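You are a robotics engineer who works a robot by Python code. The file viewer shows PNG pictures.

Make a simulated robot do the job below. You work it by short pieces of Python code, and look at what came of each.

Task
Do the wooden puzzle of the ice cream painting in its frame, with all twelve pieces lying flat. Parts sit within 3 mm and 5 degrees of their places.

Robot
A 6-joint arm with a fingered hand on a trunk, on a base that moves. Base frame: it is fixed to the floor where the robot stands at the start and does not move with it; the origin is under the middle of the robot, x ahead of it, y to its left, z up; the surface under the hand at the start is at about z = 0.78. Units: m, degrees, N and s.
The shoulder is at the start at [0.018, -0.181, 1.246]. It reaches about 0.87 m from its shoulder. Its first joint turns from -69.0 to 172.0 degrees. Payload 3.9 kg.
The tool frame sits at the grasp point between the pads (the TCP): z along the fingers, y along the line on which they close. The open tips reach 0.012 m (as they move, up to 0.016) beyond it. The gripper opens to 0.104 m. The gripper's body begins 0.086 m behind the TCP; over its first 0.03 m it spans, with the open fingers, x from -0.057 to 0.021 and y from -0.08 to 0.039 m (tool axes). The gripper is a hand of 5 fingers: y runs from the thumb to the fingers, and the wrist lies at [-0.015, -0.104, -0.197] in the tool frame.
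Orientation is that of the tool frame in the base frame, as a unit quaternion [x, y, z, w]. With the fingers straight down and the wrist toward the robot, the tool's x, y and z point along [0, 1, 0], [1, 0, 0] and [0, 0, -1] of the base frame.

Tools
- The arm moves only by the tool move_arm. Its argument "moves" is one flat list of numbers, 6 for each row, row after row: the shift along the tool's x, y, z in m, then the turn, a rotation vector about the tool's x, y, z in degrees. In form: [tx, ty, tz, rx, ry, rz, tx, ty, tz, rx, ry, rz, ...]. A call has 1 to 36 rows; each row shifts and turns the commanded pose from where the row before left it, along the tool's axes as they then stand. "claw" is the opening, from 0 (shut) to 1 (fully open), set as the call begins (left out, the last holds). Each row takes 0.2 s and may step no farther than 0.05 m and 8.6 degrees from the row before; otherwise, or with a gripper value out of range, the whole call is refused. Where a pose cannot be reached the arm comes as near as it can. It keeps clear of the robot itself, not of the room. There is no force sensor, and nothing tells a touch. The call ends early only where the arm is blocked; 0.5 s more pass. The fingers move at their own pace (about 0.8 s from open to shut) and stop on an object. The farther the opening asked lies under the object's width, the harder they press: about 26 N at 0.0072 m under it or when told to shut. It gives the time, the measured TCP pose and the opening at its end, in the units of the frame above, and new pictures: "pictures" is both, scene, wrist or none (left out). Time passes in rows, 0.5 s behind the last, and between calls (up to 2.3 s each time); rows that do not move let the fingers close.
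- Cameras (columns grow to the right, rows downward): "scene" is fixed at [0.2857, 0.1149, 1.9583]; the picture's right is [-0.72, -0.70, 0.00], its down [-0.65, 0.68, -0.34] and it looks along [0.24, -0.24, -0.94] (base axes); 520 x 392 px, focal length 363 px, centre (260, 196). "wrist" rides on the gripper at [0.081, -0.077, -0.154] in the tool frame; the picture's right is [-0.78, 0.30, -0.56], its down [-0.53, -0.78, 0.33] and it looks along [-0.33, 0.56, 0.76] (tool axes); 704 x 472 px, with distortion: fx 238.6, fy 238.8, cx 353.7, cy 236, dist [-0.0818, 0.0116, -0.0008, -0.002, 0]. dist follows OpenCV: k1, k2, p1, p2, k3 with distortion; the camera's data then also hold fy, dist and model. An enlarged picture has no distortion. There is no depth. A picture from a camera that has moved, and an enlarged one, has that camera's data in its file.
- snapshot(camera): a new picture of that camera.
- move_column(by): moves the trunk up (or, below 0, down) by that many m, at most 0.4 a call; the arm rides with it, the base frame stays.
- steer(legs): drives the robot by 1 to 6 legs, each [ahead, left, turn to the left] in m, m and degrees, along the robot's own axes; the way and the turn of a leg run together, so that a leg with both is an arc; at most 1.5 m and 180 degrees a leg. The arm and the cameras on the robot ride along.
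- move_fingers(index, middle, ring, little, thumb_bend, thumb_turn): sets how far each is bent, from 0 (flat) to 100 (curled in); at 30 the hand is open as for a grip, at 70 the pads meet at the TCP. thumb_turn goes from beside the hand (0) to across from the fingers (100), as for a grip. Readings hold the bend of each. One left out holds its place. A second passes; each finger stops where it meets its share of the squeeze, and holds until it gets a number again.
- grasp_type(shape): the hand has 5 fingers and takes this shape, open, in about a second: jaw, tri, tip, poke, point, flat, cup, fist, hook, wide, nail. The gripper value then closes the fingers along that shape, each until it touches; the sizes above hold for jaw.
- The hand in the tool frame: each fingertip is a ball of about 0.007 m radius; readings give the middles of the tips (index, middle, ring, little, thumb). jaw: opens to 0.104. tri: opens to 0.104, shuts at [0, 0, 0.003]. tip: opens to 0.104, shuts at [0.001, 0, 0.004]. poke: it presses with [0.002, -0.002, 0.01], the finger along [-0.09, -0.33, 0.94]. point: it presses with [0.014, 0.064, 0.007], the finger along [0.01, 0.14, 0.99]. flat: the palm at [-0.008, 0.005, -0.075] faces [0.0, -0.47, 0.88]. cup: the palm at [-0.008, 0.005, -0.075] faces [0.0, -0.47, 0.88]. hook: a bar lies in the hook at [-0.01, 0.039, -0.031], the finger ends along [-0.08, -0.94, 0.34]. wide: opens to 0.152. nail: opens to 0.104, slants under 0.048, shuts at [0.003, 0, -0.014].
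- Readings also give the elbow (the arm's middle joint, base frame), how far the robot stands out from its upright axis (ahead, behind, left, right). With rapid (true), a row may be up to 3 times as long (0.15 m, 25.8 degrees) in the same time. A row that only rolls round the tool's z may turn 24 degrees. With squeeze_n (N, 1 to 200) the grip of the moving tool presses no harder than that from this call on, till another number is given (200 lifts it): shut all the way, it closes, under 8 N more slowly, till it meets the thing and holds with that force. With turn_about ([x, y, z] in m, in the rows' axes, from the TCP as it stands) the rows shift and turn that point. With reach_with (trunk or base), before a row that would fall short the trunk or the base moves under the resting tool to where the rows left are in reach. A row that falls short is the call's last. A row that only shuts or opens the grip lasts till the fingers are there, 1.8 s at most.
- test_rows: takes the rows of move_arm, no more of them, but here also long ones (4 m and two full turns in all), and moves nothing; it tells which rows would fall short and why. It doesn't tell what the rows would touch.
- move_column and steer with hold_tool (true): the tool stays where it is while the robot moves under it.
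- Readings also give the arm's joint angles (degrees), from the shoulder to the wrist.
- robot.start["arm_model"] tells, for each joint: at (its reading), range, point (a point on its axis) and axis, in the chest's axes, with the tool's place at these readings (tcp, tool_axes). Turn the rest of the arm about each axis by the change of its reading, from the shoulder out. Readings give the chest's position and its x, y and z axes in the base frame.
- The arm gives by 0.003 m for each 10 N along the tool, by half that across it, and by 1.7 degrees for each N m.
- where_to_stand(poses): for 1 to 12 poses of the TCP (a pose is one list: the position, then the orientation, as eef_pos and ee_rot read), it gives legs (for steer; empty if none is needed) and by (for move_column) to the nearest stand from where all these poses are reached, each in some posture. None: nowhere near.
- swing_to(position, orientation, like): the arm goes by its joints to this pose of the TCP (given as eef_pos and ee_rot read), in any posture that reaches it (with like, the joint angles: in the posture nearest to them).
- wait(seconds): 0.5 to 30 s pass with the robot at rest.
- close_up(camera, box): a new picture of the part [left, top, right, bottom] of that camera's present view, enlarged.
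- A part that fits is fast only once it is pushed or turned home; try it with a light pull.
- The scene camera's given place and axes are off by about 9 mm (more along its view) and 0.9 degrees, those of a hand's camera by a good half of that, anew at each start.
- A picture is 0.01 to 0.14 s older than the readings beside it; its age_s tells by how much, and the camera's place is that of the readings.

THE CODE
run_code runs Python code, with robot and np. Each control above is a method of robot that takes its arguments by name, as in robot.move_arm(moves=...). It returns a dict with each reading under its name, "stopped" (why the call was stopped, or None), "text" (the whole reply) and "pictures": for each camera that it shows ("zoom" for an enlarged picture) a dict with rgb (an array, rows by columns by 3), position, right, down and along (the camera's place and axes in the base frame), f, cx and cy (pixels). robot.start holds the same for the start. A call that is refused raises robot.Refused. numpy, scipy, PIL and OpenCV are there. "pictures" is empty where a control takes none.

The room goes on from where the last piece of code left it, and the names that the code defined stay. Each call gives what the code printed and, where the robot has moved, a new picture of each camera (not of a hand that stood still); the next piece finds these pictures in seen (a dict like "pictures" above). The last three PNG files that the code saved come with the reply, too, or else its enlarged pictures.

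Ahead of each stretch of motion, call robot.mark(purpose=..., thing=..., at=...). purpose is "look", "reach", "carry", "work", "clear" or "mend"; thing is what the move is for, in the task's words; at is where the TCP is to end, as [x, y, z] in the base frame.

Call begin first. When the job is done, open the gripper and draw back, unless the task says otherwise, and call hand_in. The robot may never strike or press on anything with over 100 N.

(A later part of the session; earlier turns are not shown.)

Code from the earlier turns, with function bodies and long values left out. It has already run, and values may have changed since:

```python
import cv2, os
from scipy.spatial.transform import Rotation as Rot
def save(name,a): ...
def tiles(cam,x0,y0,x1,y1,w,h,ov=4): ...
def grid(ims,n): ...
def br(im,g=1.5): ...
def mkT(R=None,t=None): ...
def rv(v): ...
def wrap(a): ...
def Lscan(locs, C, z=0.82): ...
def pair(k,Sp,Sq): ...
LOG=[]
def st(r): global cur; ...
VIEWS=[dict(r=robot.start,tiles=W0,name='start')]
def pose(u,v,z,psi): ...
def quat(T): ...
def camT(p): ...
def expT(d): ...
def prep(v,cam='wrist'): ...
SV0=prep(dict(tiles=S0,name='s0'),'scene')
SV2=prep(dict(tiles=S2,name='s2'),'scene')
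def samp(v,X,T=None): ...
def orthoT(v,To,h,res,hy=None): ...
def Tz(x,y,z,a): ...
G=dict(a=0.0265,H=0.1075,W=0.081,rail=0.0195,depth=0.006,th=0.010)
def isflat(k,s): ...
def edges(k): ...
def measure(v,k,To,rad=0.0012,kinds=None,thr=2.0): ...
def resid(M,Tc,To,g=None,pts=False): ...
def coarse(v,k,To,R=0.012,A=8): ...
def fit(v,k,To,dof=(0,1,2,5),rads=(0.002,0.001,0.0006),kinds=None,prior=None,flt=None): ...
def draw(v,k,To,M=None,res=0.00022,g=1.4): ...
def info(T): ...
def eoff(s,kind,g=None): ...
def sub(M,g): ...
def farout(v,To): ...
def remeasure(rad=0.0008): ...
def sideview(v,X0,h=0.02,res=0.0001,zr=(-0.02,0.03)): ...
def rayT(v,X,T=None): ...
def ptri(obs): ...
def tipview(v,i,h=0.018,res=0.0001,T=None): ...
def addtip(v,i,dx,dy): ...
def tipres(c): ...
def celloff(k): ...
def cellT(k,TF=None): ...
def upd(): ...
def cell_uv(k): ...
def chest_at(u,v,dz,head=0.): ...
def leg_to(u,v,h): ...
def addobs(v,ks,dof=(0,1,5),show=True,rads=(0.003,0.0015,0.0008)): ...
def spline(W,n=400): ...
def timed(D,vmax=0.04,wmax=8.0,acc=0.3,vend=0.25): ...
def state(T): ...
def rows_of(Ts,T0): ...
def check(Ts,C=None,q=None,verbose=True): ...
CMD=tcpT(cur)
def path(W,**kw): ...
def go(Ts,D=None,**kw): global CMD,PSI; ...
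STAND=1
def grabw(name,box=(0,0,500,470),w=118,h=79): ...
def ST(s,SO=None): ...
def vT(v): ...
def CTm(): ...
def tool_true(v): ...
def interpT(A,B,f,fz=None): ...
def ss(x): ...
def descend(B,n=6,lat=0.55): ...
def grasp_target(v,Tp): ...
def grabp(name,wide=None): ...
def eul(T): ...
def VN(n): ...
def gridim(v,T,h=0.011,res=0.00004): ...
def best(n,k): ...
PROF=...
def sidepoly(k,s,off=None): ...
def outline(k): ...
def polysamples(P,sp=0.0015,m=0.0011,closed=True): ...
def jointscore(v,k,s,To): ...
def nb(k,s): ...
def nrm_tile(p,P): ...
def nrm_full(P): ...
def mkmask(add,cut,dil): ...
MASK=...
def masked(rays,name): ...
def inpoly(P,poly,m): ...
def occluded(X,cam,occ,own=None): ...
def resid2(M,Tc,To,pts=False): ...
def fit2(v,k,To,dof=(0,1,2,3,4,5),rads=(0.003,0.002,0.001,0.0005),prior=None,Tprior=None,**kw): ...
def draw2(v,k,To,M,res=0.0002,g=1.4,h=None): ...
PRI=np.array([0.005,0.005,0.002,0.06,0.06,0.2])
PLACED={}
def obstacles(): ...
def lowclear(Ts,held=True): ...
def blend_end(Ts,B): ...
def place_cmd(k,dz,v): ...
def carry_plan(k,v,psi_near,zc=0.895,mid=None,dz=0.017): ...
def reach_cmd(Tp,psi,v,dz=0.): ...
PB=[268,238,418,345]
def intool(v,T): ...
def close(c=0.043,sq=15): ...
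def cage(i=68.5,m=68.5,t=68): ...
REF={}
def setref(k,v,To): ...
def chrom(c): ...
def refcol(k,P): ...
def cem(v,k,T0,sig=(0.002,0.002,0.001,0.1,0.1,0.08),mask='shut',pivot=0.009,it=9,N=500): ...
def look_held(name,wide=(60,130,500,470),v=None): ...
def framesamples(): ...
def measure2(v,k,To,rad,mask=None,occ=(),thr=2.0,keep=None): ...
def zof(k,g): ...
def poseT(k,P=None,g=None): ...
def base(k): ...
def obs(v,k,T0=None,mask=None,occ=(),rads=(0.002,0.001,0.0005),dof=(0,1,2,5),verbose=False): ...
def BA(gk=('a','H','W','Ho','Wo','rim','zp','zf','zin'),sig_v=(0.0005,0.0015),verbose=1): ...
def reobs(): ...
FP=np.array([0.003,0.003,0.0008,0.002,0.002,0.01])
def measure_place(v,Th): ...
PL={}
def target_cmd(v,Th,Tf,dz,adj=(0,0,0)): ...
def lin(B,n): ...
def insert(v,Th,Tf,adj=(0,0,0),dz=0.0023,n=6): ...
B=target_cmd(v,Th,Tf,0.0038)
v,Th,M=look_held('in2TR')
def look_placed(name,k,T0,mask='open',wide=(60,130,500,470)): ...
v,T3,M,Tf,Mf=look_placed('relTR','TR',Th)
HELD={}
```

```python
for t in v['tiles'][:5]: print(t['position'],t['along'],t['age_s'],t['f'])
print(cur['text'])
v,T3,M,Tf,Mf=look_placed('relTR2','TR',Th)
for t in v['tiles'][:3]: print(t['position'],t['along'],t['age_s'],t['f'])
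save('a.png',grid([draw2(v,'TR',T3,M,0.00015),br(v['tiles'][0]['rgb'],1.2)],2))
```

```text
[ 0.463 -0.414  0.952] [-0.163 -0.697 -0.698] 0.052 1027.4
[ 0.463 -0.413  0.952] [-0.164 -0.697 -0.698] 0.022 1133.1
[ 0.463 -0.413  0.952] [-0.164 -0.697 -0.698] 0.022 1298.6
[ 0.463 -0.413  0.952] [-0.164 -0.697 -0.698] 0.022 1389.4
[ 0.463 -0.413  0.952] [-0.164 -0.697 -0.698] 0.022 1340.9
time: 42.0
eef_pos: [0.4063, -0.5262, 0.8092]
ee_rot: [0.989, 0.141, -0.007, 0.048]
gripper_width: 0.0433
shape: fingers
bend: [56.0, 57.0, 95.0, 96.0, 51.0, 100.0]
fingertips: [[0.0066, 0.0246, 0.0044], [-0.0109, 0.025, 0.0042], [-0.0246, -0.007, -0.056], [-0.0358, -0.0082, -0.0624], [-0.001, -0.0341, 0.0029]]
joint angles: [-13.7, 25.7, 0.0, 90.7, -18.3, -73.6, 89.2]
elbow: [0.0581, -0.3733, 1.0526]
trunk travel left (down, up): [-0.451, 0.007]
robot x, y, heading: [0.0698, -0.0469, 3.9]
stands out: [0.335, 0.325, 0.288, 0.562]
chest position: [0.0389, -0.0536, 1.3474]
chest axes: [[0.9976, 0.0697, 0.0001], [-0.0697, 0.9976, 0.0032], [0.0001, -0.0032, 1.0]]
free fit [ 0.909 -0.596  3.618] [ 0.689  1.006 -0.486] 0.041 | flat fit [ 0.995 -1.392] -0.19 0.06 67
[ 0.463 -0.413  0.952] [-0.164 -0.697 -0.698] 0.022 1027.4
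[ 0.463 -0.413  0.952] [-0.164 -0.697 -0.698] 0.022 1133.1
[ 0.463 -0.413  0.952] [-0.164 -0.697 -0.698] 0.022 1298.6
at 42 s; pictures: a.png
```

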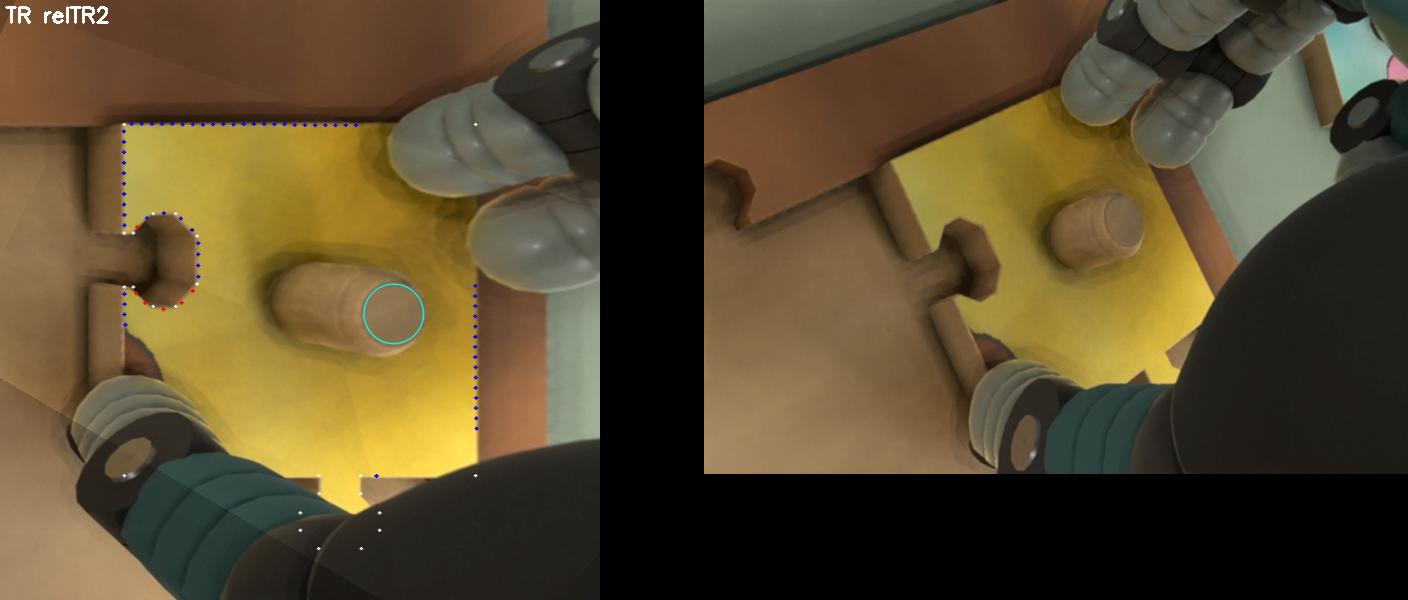

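```python
s=state(CMD);B=pose(s[0]-0.001,s[1]-0.002,s[2]+0.035,s[3]+3)
Ts=[interpT(CMD,B,ss((x-0.3)/0.7),ss(x)) for x in np.linspace(0,1,6)[1:]];go(Ts);PSI=s[3]+3
def settle():
    last=None
    for i in range(6):
        p=robot.close_up(camera='wrist',box=PB)['pictures']['zoom']
        if last is not None and np.allclose(p['position'],last['position'],atol=1e-6) and p['age_s']==last['age_s']: break
        last=p
    if i>1: print('settled after',i)
    return p
def grabp(name,wide=None):
    t=[settle()]
    if wide: t+=tiles('wrist',*wide,118,79,ov=12)
    v=prep(dict(r=cur,tiles=t,name=name,stand=STAND));VIEWS.append(v);return v
v,T3,M,Tf,Mf=look_placed('upTR','TR',T3)
save('a.png',grid([draw2(v,'TR',T3,M,0.00015),br(v['tiles'][0]['rgb'],1.2)],2))
```

```text
t 43.7 uvz [ 0.567 -0.347  0.844] psi -49.77 tilt 0.26 w 0.0414 q [-18.4, 34.9, 0.0, 100.8, -4.3, -76.9, 88.6] chest [0.0387, -0.0541, 1.3474] stopped None
   meas-cmd (tool) mm [-1.32  -1.047  0.549] deg [0.074 0.245 0.18 ]
free fit [0.948 2.768 0.823] [ 0.498  0.278 -0.058] 0.03 | flat fit [0.858 3.122] -0.1 0.052 53
at 44 s; pictures: scene, wrist, a.png
```

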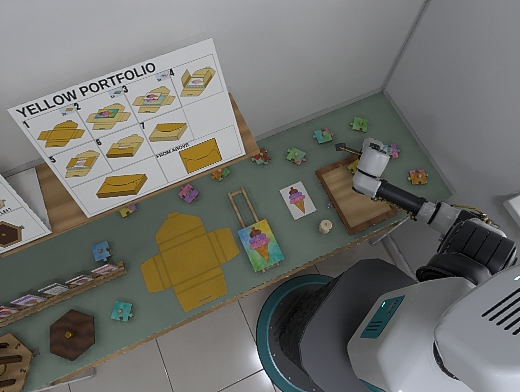

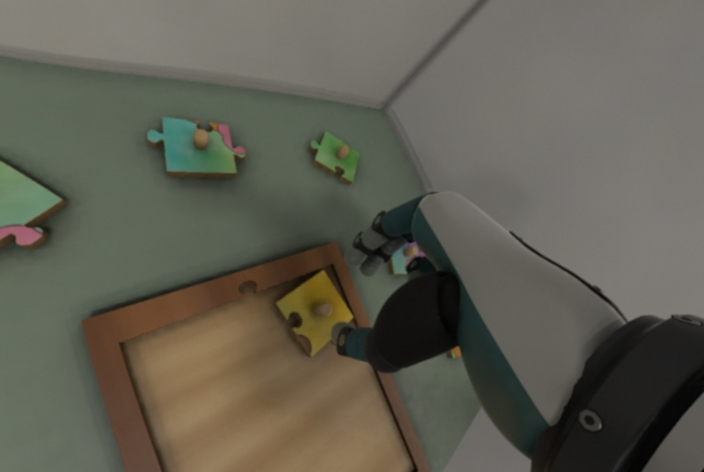

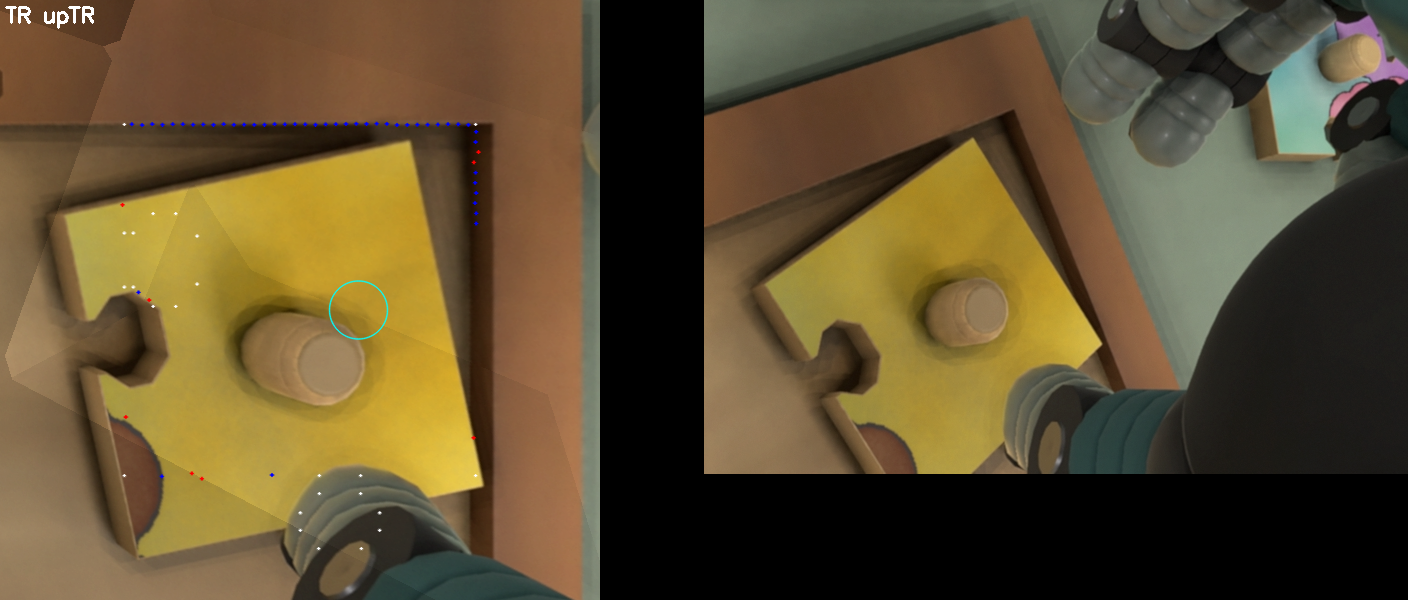

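```python
print(cur['bend'],np.array(cur['fingertips'])[[0,1,4]].ravel()*1000)
del PL['TR'],PLACED['TR']
v=VN('upTR');T0=cem(v,'TR',cellT('TR',Tf)@Tz(-0.006,0.007,0.0025,11),sig=(0.002,0.002,0.0005,0.01,0.01,0.04),mask='open')
Td,M,r_,sd=fit2(v,'TR',T0,mask='open',prior=PRI,rads=(0.001,0.0005));E=np.linalg.inv(cellT('TR',Tf))@Td;print(E[:3,3]*1000,eul(E),np.median(np.abs(r_)))
robot.mark(purpose='mend',thing='yellow corner piece',at=list(map(float,Td[:3,3]+[0,0,0.0135])))
r=st(robot.grasp_type(shape='tip'));print(r['bend'],np.array(r['fingertips']).ravel()*1000)
GRIP=np.array([0.0005,0.0,0.0135])
B=grasp_target(v,Td);s=state(B);B=mkT(rv([0,0,np.radians(6)])@B[:3,:3],B[:3,3]+[0,0,0.016])
go(descend(B,5,0.9),claw=0.25);PSI+=6;print(cur['bend'],np.array(cur['fingertips']).ravel()*1000)
v=grabp('tip1')
Td,M,r_,sd=fit2(v,'TR',Td,mask='open',prior=PRI);print(info(Td),eul(Td),intool(v,Td))
save('a.png',grid([tipview(v,0),tipview(v,4),br(v['tiles'][0]['rgb'],1.2)],3))
```

```text
[56.0, 56.0, 95.0, 96.0, 53.0, 100.0] [  6.1  24.8   5.1 -10.9  25.    4.2  -4.3 -30.3   3.1]
[-6.75   6.795  2.065] [-0.205  0.459 11.905] 0.03798319017206224
t 44.6 uvz [ 0.567 -0.347  0.844] psi -49.77 tilt 0.26 w 0.1037 q [-18.4, 34.8, 0.0, 100.9, -4.4, -77.0, 88.6] chest [0.0388, -0.0539, 1.3474] stopped None
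[30.0, 90.0, 95.0, 96.0, 33.0, 97.0] [  0.3  59.4   1.7  -9.2  -4.6 -43.4 -24.6  -7.  -56.  -35.8  -8.2 -62.4  -0.2 -58.7   3. ]
t 46.1 uvz [ 0.556 -0.34   0.826] psi -43.71 tilt 0.11 w 0.026 q [-20.5, 32.8, 0.0, 99.9, -6.7, -70.9, 84.7] chest [0.0388, -0.0539, 1.3474] stopped None
   meas-cmd (tool) mm [-1.081 -1.93   0.889] deg [0.137 0.066 0.112]
[61.0, 93.0, 95.0, 96.0, 59.0, 100.0] [ -0.2  17.6   4.2  -8.5  -3.7 -46.7 -24.6  -7.  -56.  -35.8  -8.2 -62.4  -0.1 -20.8   3. ]
[ 556.5  -339.9   797.6    10.78] [ -0.058   0.916 -10.215] [-0.05   0.83  29.563]
at 46 s; pictures: scene, wrist
```

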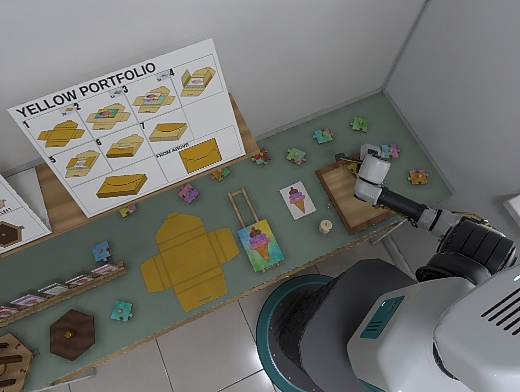

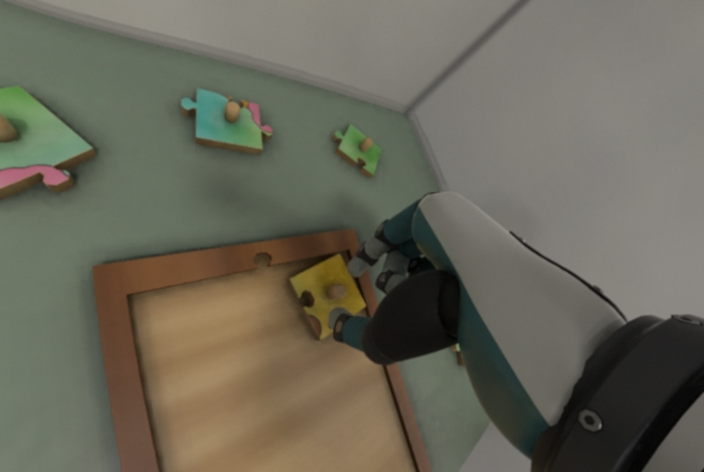

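View /workdir/runs/start0/a.png

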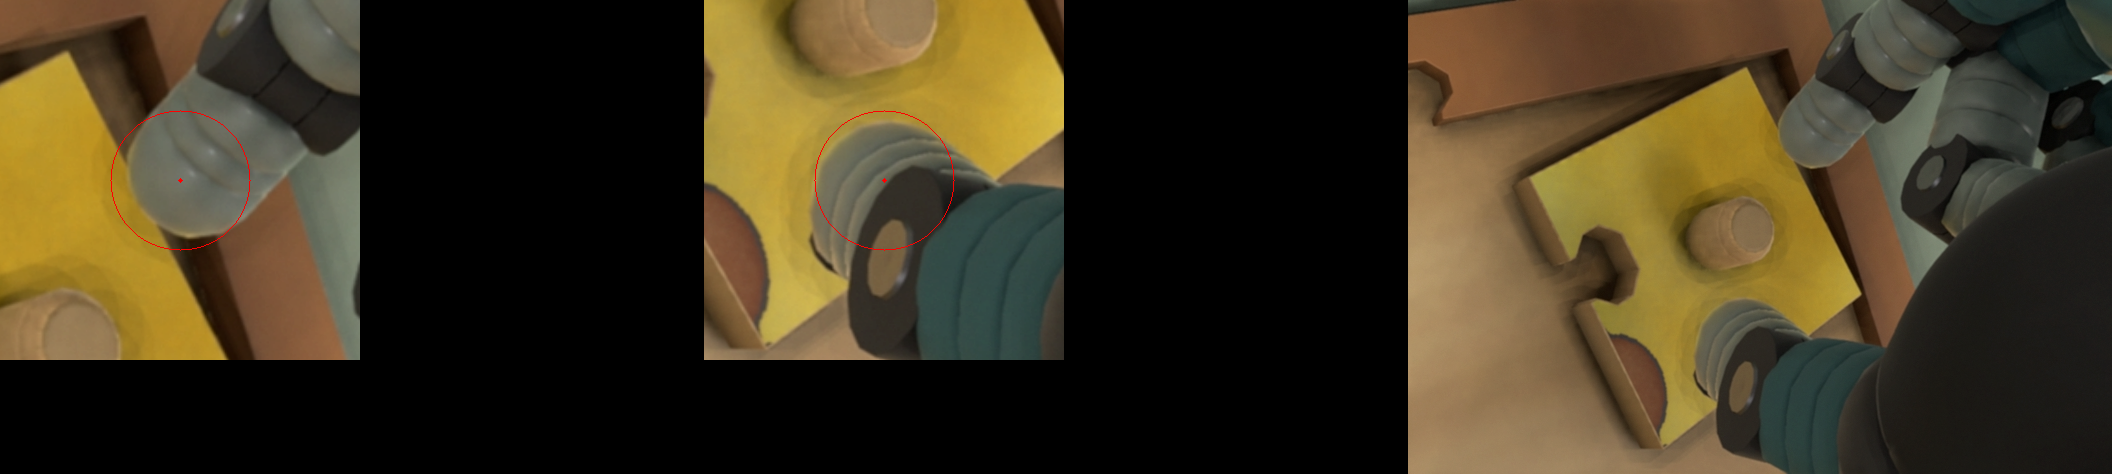

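```python
GRIP=np.array([-0.0003,-0.0005,0.0135])
B=grasp_target(v,Td);go(descend(B,4,0.5))
v=grabp('tip2')
Td,M,r_,sd=fit2(v,'TR',Td,mask='open',prior=PRI);print(info(Td),eul(Td),intool(v,Td))
def pinch(sq=5):
    r=st(robot.move_arm(moves=[0]*6,claw=0,squeeze_n=sq));print(r['bend'],np.array(r['fingertips'])[[0,4]].ravel()*1000);return r
pinch()
HELD=dict(k='TR',Tc=np.linalg.inv(vT(v))@Td)
v2,Th,M=look_held('tip3',wide=None)
save('a.png',grid([br(v['tiles'][0]['rgb'],1.2),br(v2['tiles'][0]['rgb'],1.2)],2))
```

```text
t 47.2 uvz [ 0.558 -0.341  0.81 ] psi -43.71 tilt 0.11 w 0.0267 q [-19.3, 30.9, 0.0, 96.3, -8.2, -68.3, 84.1] chest [0.0387, -0.0538, 1.3474] stopped None
   meas-cmd (tool) mm [-0.457 -1.262  0.427] deg [0.166 0.098 0.112]
[ 556.3  -339.3   795.9    10.59] [ -0.597   0.333 -10.41 ] [-0.516 -0.282 14.017]
t 48.8 uvz [ 0.558 -0.341  0.81 ] psi -43.71 tilt 0.11 w 0.0101 q [-19.2, 30.9, 0.0, 96.2, -8.2, -68.2, 84.1] chest [0.0387, -0.0539, 1.3474] stopped None
[67.0, 96.0, 99.0, 100.0, 66.0, 100.0] [  1.   10.3   3.1   0.1 -12.6   3.4]
held [ 556.5  -339.    796.6     7.96] tilt [0.055 0.597] 71 0.047 sd [0.037 0.134 0.234 0.202 0.51  0.16 ] 
 slip [0.06 0.66 1.2 ] [ 0.68   0.309 -2.607] in tool [-0.068 -0.789 12.825] axis [0.463 0.407]
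at 49 s; pictures: scene, wrist, a.png
```

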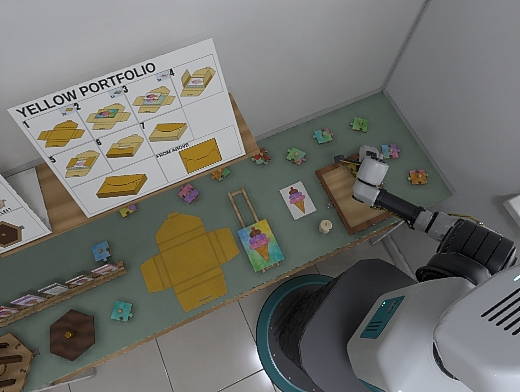

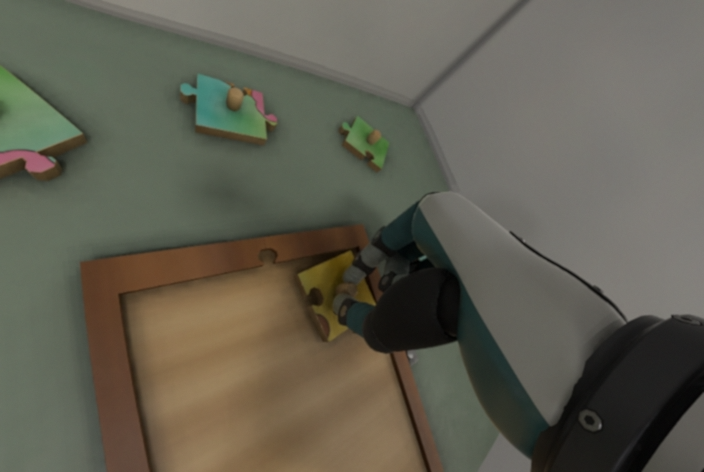

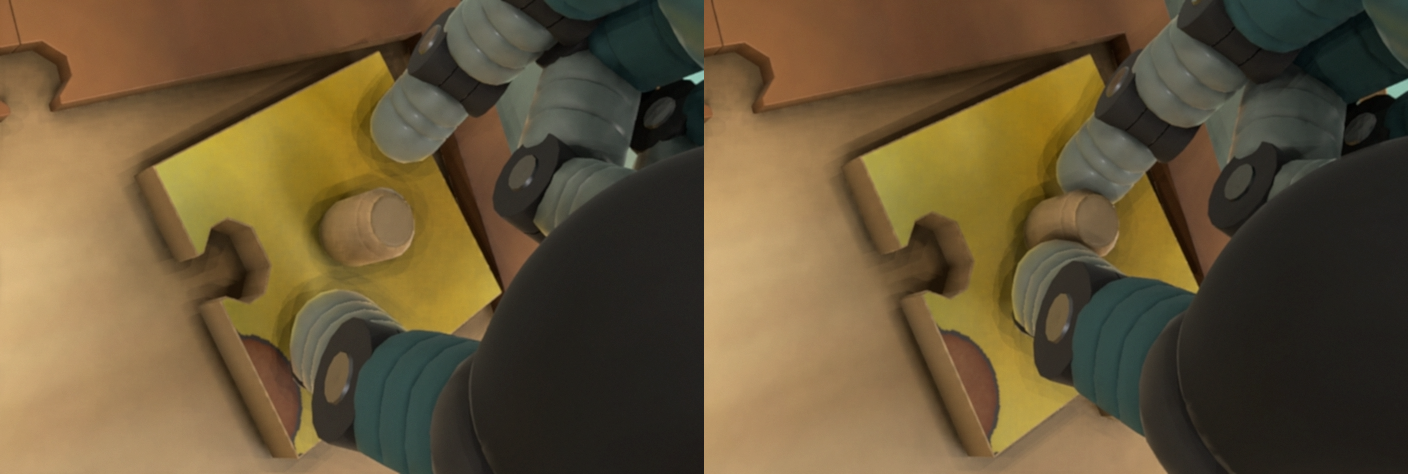

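```python
tg=VN('tip3')['tiles'][0]
BODY=nrm_full([(372,236),(385,220),(420,192),(460,191),(510,226),(560,253),(627,316),(704,311),(704,472),(533,472),(498,440),(468,390),(458,346),(420,348),(385,353),(365,340),(380,300),(404,275),(404,250)])
MASK['shut']=mkmask([BODY,nrm_tile(tg,[(467,0),(447,20),(428,45),(425,55),(405,70),(393,100),(390,120),(370,140),(353,165),(352,185),(358,192),(340,200),(322,222),(322,250),(310,275),(308,320),(333,340),(333,372),(365,388),(385,385),(438,425),(445,474),(704,474),(704,0)])],
 [nrm_tile(tg,[(410,205),(418,225),(412,250),(403,258),(425,280),(490,293),(520,255),(532,238),(503,220),(503,190),(525,160),(525,130),(535,90),(505,112),(495,130),(465,162),(450,163),(437,185)])],5)
MASK['open']=mkmask([BODY,nrm_full([(364,340),(364,356),(385,366),(420,352),(460,346),(400,300)]),nrm_tile(tg,[(460,0),(430,22),(415,45),(405,75),(385,95),(370,120),(372,145),(390,162),(420,162),(445,140),(462,117),(490,108),(505,90),(540,65),(540,100),(530,140),(505,160),(494,200),(510,225),(540,240),(515,275),(495,305),(478,342),(410,335),(380,315),(365,296),(335,289),(305,303),(289,340),(292,380),(312,402),(315,435),(350,450),(400,474),(704,474),(704,0)])],[],6)
v,Th,M=look_held('tip3b');HELD['Tc']=np.linalg.inv(vT(v))@Th
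Tf,Mf,E=measure_place(v,Th)
B=target_cmd(v,Th,Tf,0.006,(-0.0005,0.0005,0));Ts=[]
for s in np.linspace(0,1,7)[1:]:
    T=interpT(CMD,B,ss((s-0.1)/0.9),ss(s*2.5));T2=interpT(CMD,B,ss(s*1.25));T[:3,:3]=T2[:3,:3];Ts.append(T)
go(Ts);PSI=state(CMD)[3]
v,Th,M=look_held('tip4');HELD['Tc']=np.linalg.inv(vT(v))@Th
Tf,Mf,E=measure_place(v,Th)
save('a.png',grid([draw2(v,'TR',Th,M,0.00015),br(v['tiles'][0]['rgb'],1.2)],2))
```

```text
held [ 556.5  -339.    796.6     8.03] tilt [0.08  0.547] 89 0.041 sd [0.03  0.117 0.185 0.133 0.267 0.111] 
 slip [0.088 0.672 1.224] [ 0.706  0.258 -2.546] in tool [-0.039 -0.782 12.801] axis [0.408 0.395]
frame [ 483.1 -290.4  793.8   -1.2] [ 0.064 -0.12 ] 184 0.016 sd [0.036 0.077 0.059 0.075 0.035 0.026]
PIECE in cell: mm [-6.21   6.716  2.736] deg [0.037 0.676 9.229]
t 50.1 uvz [ 0.564 -0.347  0.812] psi -52.90 tilt 0.67 w 0.0102 q [-16.1, 29.9, 0.0, 94.4, -9.2, -74.0, 90.2] chest [0.0389, -0.0539, 1.3474] stopped None
   meas-cmd (tool) mm [-0.87  -0.822  1.699] deg [0.075 0.067 0.08 ]
held [ 562.4  -345.5   801.3    -1.12] tilt [ 1.278 -1.099] 89 0.032 sd [0.03  0.122 0.187 0.127 0.27  0.114] 
 slip [0.361 0.634 0.847] [ 1.098 -1.04   0.035] in tool [ 0.643 -1.051 11.957] axis [-1.089  0.613]
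frame [ 483.3  -291.9   794.6    -1.12] [ 0.098 -0.033] 180 0.025 sd [0.027 0.078 0.069 0.08  0.033 0.022]
PIECE in cell: mm [-0.437  1.741  6.757] deg [ 1.18  -1.065  0.002]
at 50 s; pictures: scene, wrist, a.png
```

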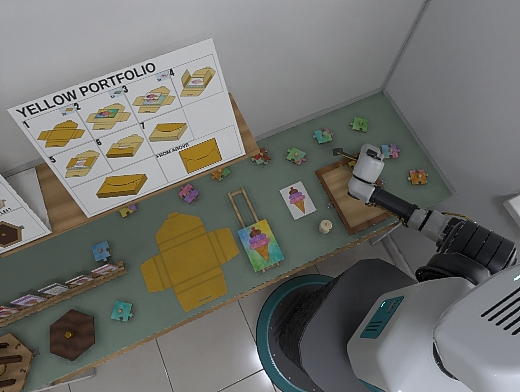

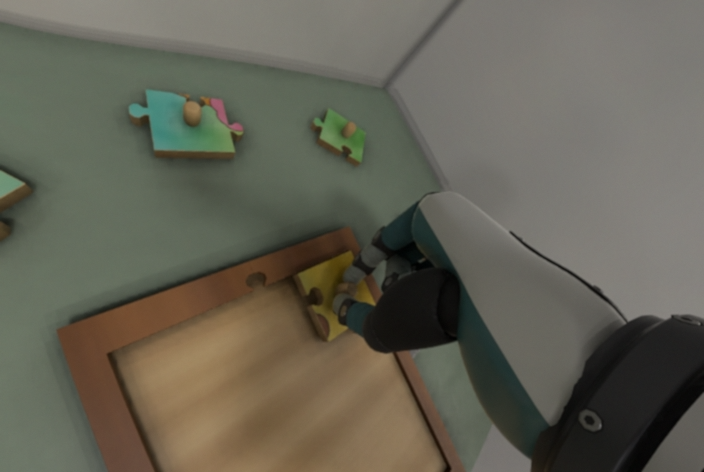

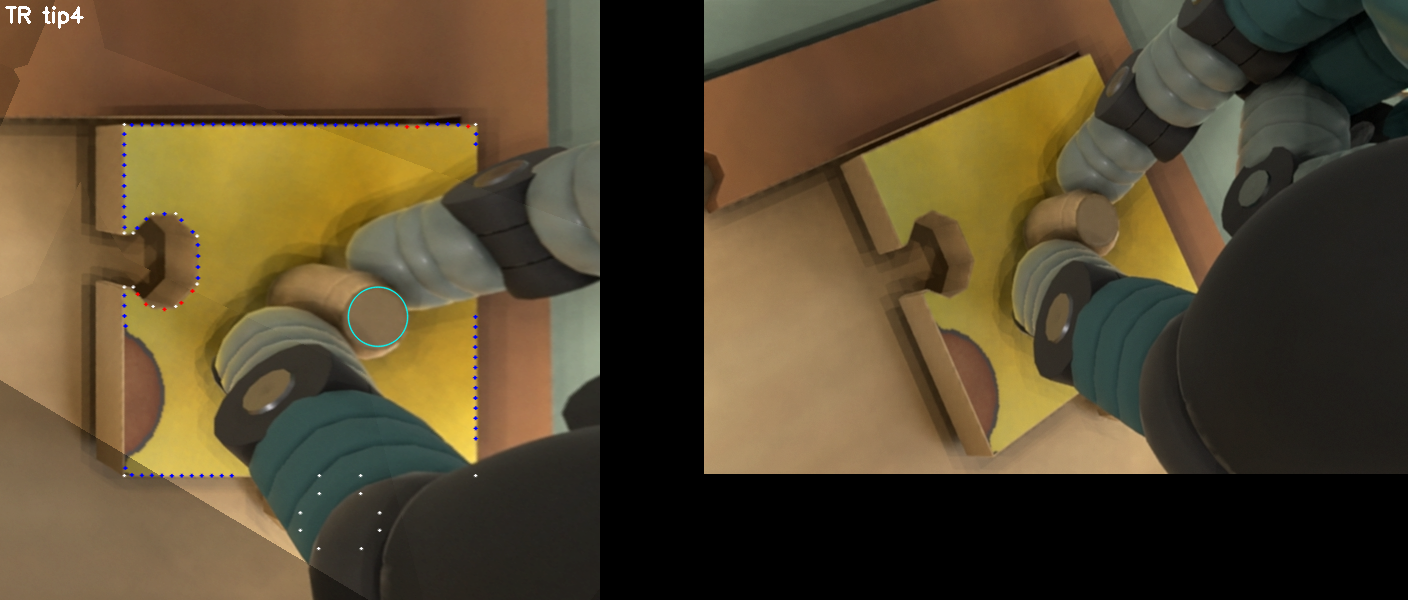

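```python
va=VN('tip3b');Ta=fit2(va,'TR',vT(va)@HELD['Tc'],mask='shut',prior=PRI,rads=(0.001,0.0005))[0]
Tca=np.linalg.inv(vT(va))@Ta;print('refit of earlier view',(np.linalg.inv(HELD['Tc'])@Tca)[:3,3]*1000)
d=cv2.absdiff(cv2.GaussianBlur(va['tiles'][0]['rgb'],(0,0),1),cv2.GaussianBlur(v['tiles'][0]['rgb'],(0,0),1))
Thm=vT(v)@interpT(Tca,HELD['Tc'],0.4)
B=target_cmd(v,Thm,Tf,0.0022);go(lin(B,4))
v,Th,M=look_held('tip5')
Tf,Mf,E=measure_place(v,Th)
T3=fit2(v,'TR',cellT('TR',Tf)@Tz(E[0,3],E[1,3],0.0025,eul(E)[2]),dof=(0,1,5),mask='shut',rads=(0.001,0.0005))[0];E3=np.linalg.inv(cellT('TR',Tf))@T3;print('flat',E3[:3,3]*1000,eul(E3))
save('a.png',grid([draw2(v,'TR',Th,M,0.00015),br(d,3)],2))
```

```text
refit of earlier view [-0.37  -0.626 -0.79 ]
t 51.5 uvz [ 0.564 -0.349  0.811] psi -53.13 tilt 0.70 w 0.0102 q [-15.3, 29.2, 0.0, 93.0, -10.0, -73.9, 89.4] chest [0.0387, -0.0535, 1.3474] stopped None
   meas-cmd (tool) mm [-0.793 -0.737 -0.855] deg [-0.024  0.011  0.328]
held [ 562.6  -347.2   797.     -1.52] tilt [0.38  0.657] 89 0.047 sd [0.033 0.125 0.191 0.135 0.289 0.117] 
 slip [-0.402 -0.093  0.011] [-0.053  1.256 -0.448] in tool [ 0.27  -1.227 11.951] axis [-0.076  1.357]
frame [ 483.3 -291.6  793.9   -1.1] [ 0.108 -0.038] 173 0.021 sd [0.027 0.084 0.073 0.081 0.034 0.024]
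PIECE in cell: mm [-0.246 -0.257  3.165] deg [ 0.272  0.694 -0.423]
flat [-0.363 -0.698  2.5  ] [-0.     0.     0.021]
at 51 s; pictures: scene, wrist, a.png
```

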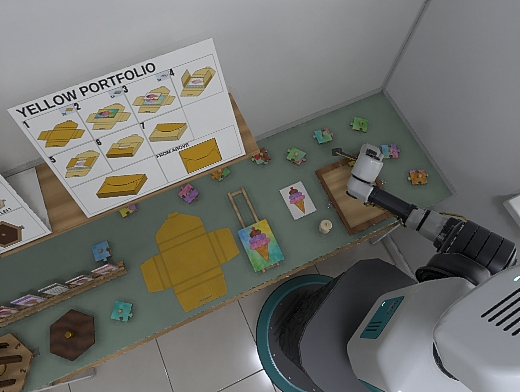

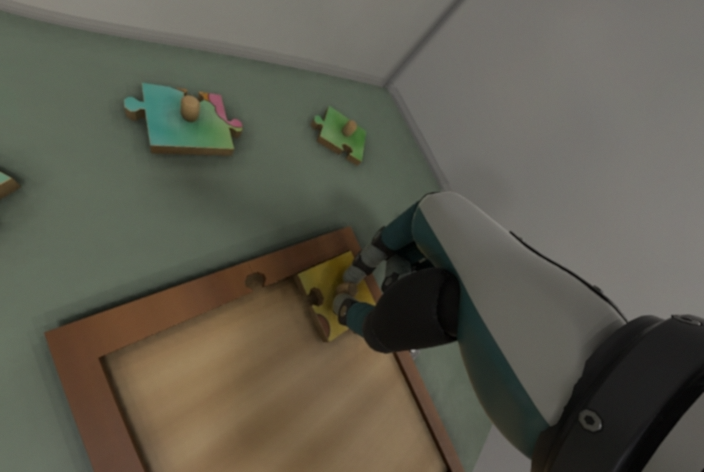

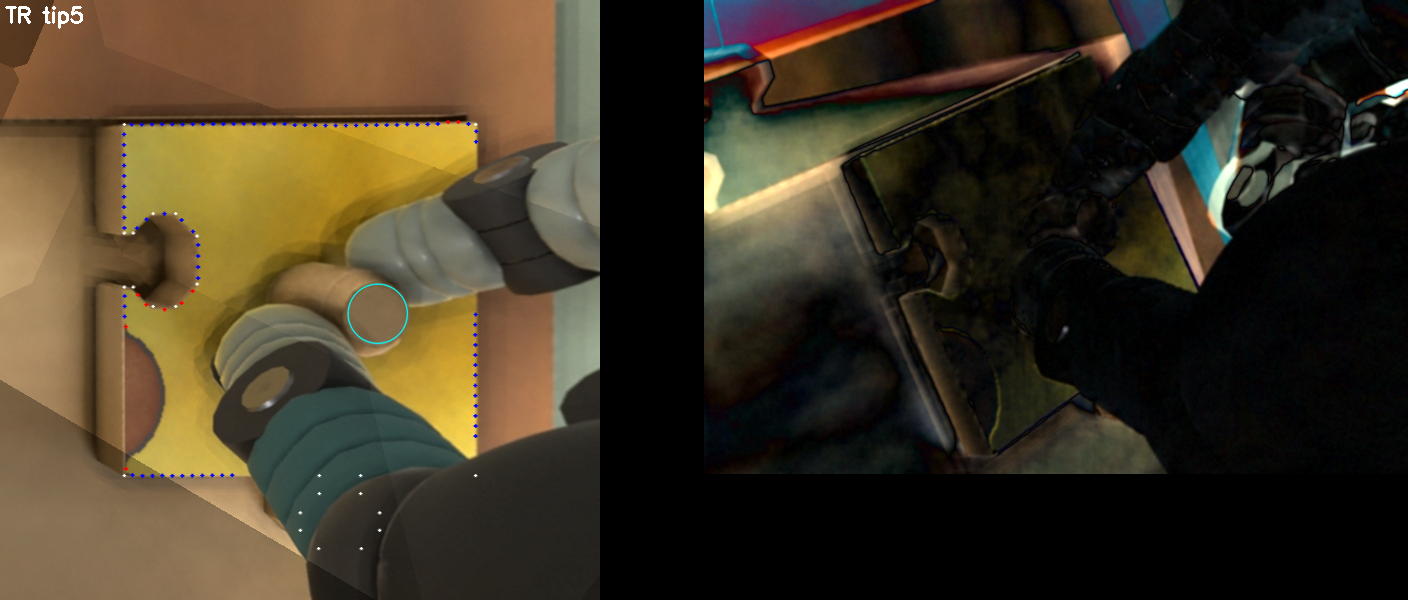

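```python
robot.mark(purpose='clear',thing='yellow corner piece',at=list(map(float,CMD[:3,3]+[0,0,0.04])))
def release(c=0.23):
    r=st(robot.move_arm(moves=[0]*6,claw=c));print(r['bend'],np.array(r['fingertips'])[[0,4]].ravel()*1000)
release()
v,T3,M,Tf,Mf=look_placed('rel3TR','TR',Th);HELD={}
save('a.png',grid([draw2(v,'TR',T3,M,0.00015),br(v['tiles'][0]['rgb'],1.2)],2))
```

```text
t 53.0 uvz [ 0.565 -0.349  0.81 ] psi -53.13 tilt 0.70 w 0.0236 q [-15.2, 29.2, 0.0, 92.9, -10.1, -73.8, 89.4] chest [0.0389, -0.0538, 1.3474] stopped None
[60.0, 93.0, 96.0, 97.0, 61.0, 100.0] [  0.6  19.    4.    0.6 -19.4   2.8]
free fit [-0.339 -0.666  2.613] [-0.     0.327 -0.103] 0.041 | flat fit [-0.27 -0.74] -0.07 0.099 85
at 53 s; pictures: scene, wrist, a.png
```

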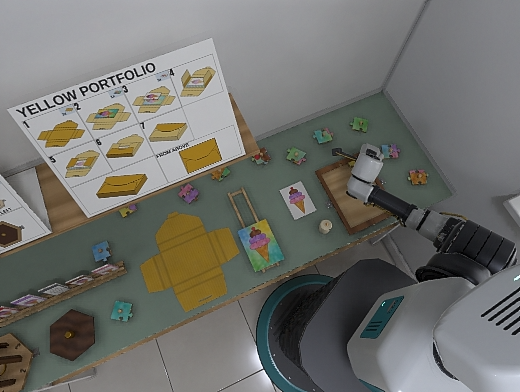

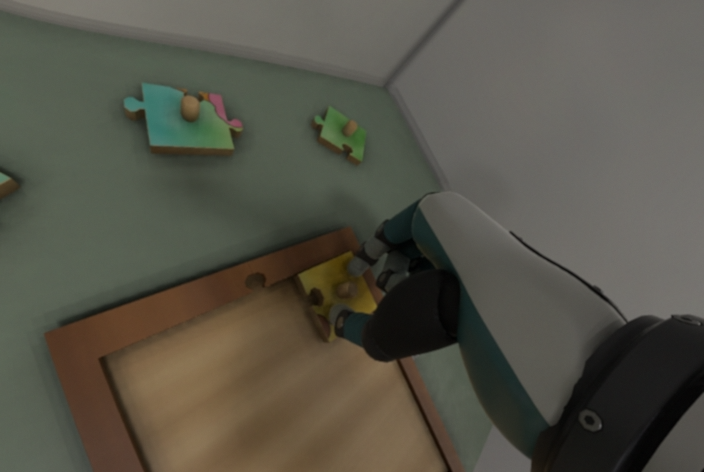

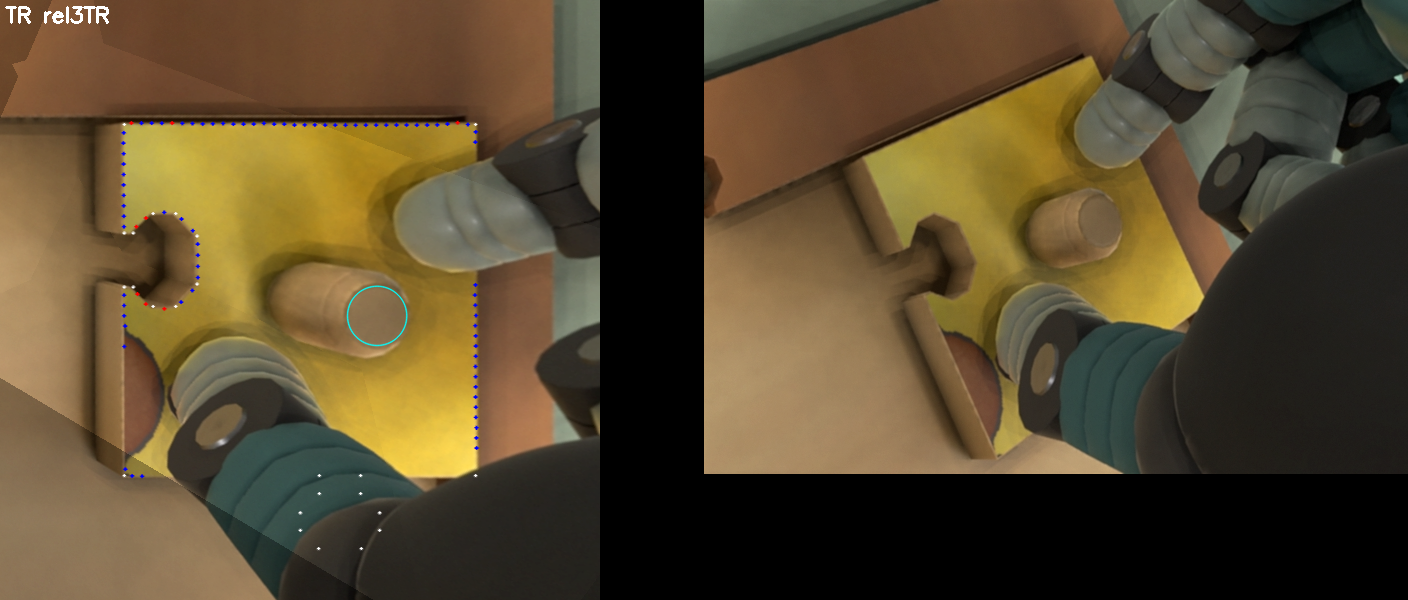

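```python
for k,v_ in dict(TL=SV0,BR=SV0,M1=SV0,R2=SV0,BL=SV0,L1=SV0,L2=SV2,M2=SV2,TM=VN('steer1'),BM=VN('steer1'),R1=VN('start')).items(): setref(k,v_,poseT(k))
def regain(k,v,T):
    a=orthoT(v,T,0.045,0.0002).astype(np.float32)[105:345,105:345];b=REF[k][105:345,105:345]
    g=(np.abs(chrom(a)-chrom(b)).sum(-1)<0.09)&(a.sum(-1)>60);ra=(a[g]+6)/(b[g]+6);ra/=ra.mean(1,keepdims=True);REF[k]=REF[k]*np.median(ra,0)
def reach_plan(k,psi,v,zc=0.865,mid=None,hov=0.032):
    B=reach_cmd(poseT(k),psi,v,hov);b=state(B);b[3]=psi;a=state(CMD);a[3]=PSI+wrap(a[3]-PSI)
    P=lambda f,z,g:(a[0]+(b[0]-a[0])*f,a[1]+(b[1]-a[1])*f,z,a[3]+(b[3]-a[3])*g)
    W=[P(0,a[2]+0.025,0),P(0.03,zc,0.05)]+([P(0.5,zc,0.5)] if mid is None else [(m[0],m[1],m[2],a[3]+(b[3]-a[3])*m[3]) for m in mid])+[P(0.97,zc,0.95),P(1,b[2]+0.012,1),tuple(b)]
    Ts,D=path(W,acc=0.4,vend=0.4);E=np.linalg.inv(pose(*a))@CMD;n=len(Ts)
    Ts=[T@mkT(rv(Rot.from_matrix(E[:3,:3]).as_rotvec()*(1-ss((i+1)/n*1.5)))) for i,T in enumerate(Ts)]
    check(Ts);print(lowclear(Ts[3:],False) if False else '', 'end',b);return Ts,D
def tst(Ts): 
    t=robot.test_rows(moves=rows_of(Ts,CMD))['text'];ok=t.startswith('every row');print(t.split('\n')[0] if ok else t);return ok
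def look_hover(k,wide=(60,130,500,470)):
    v=grabp('hov'+k,wide);T0=cem(v,k,poseT(k),sig=(0.002,0.002,0.0005,0.005,0.005,0.02),mask='open',it=6)
    T0=Tz(T0[0,3],T0[1,3],G['zp'],eul(T0)[2])
    T,M,r_,sd=fit2(v,k,T0,dof=(0,1,2,5),mask='open',prior=np.array([0.004,0.004,0.001,1,1,1]),rads=(0.0012,0.0008,0.0005));regain(k,v,T)
    print('piece',info(T),'map',info(poseT(k)),len(r_),np.median(np.abs(r_)).round(3),'in tool',intool(v,T));return v,T,M
NAME=dict(TL='blue corner piece',TM='cherry piece',TR='yellow corner piece',L1='blue edge piece with the scoops',M1='purple and pink middle piece',R1='yellow edge piece with the scoops',L2='green edge piece',M2='cone middle piece',R2='teal edge piece',BL='green corner piece',BM='cone tip piece',BR='teal corner piece')
def mark(p,k,at): robot.mark(purpose=p,thing=NAME[k]+' of the puzzle',at=[round(float(x),4) for x in at])
GRIP=np.array([-0.0001,-0.0008,0.0135])
Ts,D=reach_plan('L1',-62,v,zc=0.86)
if tst(Ts):
    mark('reach','L1',poseT('L1')[:3,3]+[0,0,0.0135]);go(Ts,D)
    v,Tp,M=look_hover('L1');save('a.png',grid([draw2(v,'L1',Tp,M),br(v['tiles'][0]['rgb'],1.2)],2))
```

```text
n 9 ik True margin 36.3 sig 0.054 maxstep 7.6 {'right': 0.054, 'table': 0.047} qend [-26.  52.   0.  88.  12. -66. 104.]
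 end [  0.569  -0.485   0.838 -62.   ]
every row is in reach
t 55.4 uvz [ 0.568 -0.485  0.837] psi -62.12 tilt 0.11 w 0.0236 q [-27.1, 53.2, 0.0, 89.1, 12.3, -66.3, 104.8] chest [0.0398, -0.0552, 1.347] stopped None
   meas-cmd (tool) mm [-0.995 -0.516  0.896] deg [ 0.007 -0.114  0.119]
piece [ 567.1  -483.7   791.3   -21.44] map [ 566.2  -484.3   791.6   -21.47] 133 0.033 in tool [ 0.022 -1.132 46.333]
at 55 s; pictures: scene, wrist, a.png
```

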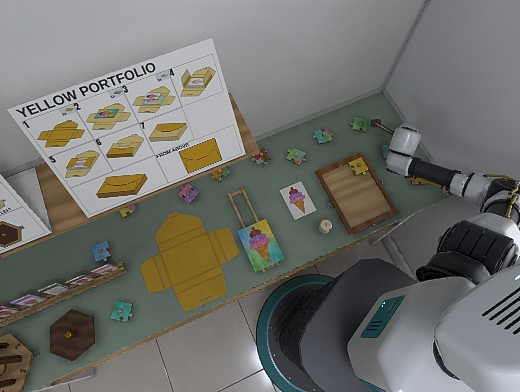

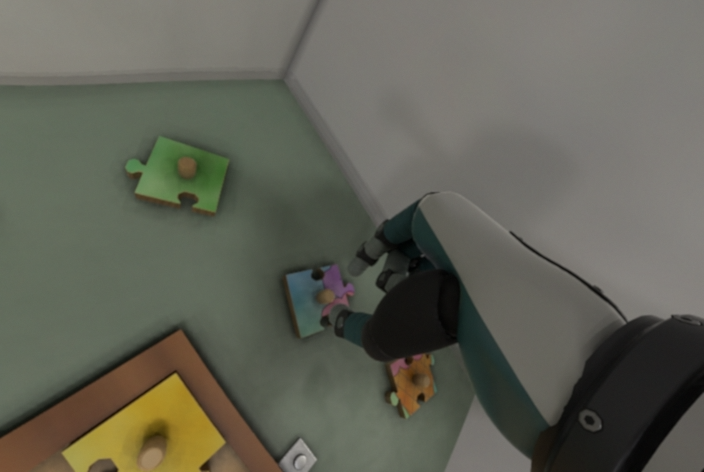

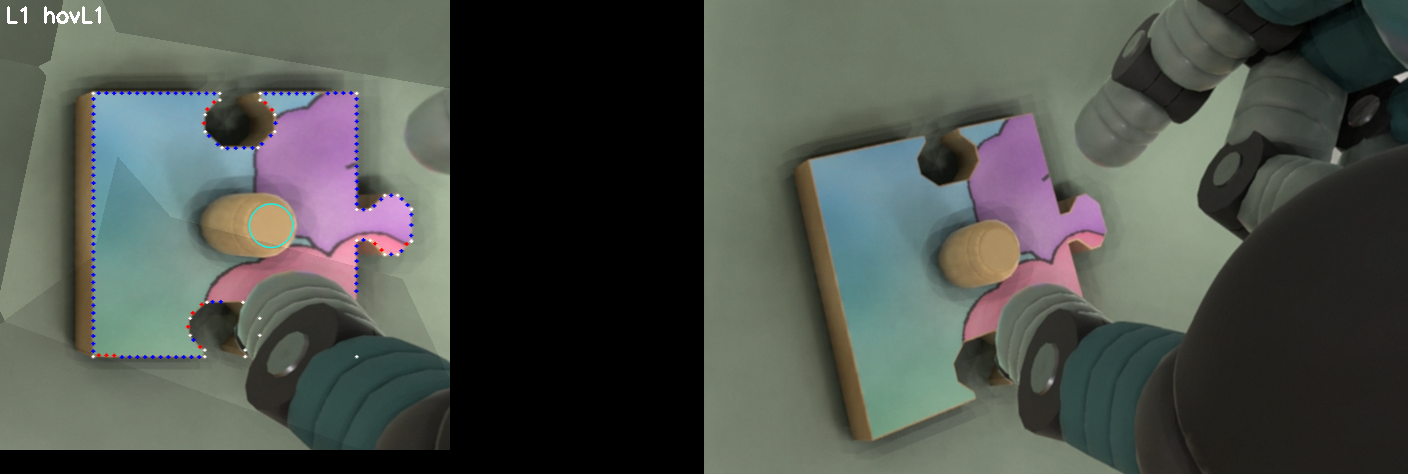

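```python
def mir(P): return np.array([(-x,y) for x,y in P[::-1]]+list(P))/1000
PROF['s']=mir([(3.68,-10.97),(7.1,-7.75),(7.1,-4.22),(4.17,-1.25),(4.17,0)]);PROF['t']=mir([(3.2,10.95),(5.9,8.22),(5.9,5.67),(3.07,2.78),(3.07,0)])
def pick(k,v,Tp):
    global HELD
    obs(v,k,Tp,mask='open',rads=(0.0008,0.0005))
    B=grasp_target(v,Tp);go(descend(B,5,0.55))
    v=grabp('at'+k);T0=Tz(*Tp[:3,3],eul(Tp)[2])
    T,M,r_,sd=fit2(v,k,T0,dof=(0,1,2,5),mask='open',prior=np.array([0.004,0.004,0.001,1,1,1]),rads=(0.002,0.001,0.0005));e=intool(v,T);print('at: in tool',e,len(r_),np.median(np.abs(r_)).round(3))
    if abs(e[0]-GRIP[0]*1000)>1.2 or not 12<e[2]<15.2:
        print('OFF');return v,T,M
    pinch();HELD=dict(k=k,Tc=np.linalg.inv(vT(v))@T,at=e)
    v,Th,M=look_held('grip'+k,wide=None);HELD['Tc']=np.linalg.inv(vT(v))@Th;HELD['T']=np.linalg.inv(tool_true(v))@Th
    return v,Th,M
v,Th,M=pick('L1',v,Tp)
save('a.png',grid([draw2(v,'L1',Th,M),br(v['tiles'][0]['rgb'],1.2)],2))
```

```text
t 56.9 uvz [ 0.568 -0.485  0.804] psi -62.12 tilt 0.11 w 0.0236 q [-21.2, 45.9, 0.0, 81.6, 6.8, -63.3, 99.9] chest [0.0399, -0.0551, 1.347] stopped None
   meas-cmd (tool) mm [-0.997 -0.36   1.063] deg [ 0.051 -0.095  0.119]
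at: in tool [-0.097 -0.387 13.147] 100 0.03
t 58.0 uvz [ 0.568 -0.485  0.805] psi -62.12 tilt 0.11 w 0.0085 q [-21.3, 46.0, 0.0, 81.7, 6.8, -63.3, 99.9] chest [0.0399, -0.0551, 1.347] stopped None
[67.0, 95.0, 97.0, 98.0, 66.0, 100.0] [  1.2  10.3   4.   -0.3 -11.9   3.4]
held [ 565.9  -484.    792.    -18.94] tilt [0.726 0.487] 105 0.021 sd [0.029 0.103 0.161 0.112 0.257 0.1  ] 
 slip [-0.748  0.676  0.504] [0.733 0.518 2.429] in tool [-0.074 -1.395 12.643] axis [-0.414  0.86 ]
at 58 s; pictures: scene, wrist, a.png
```

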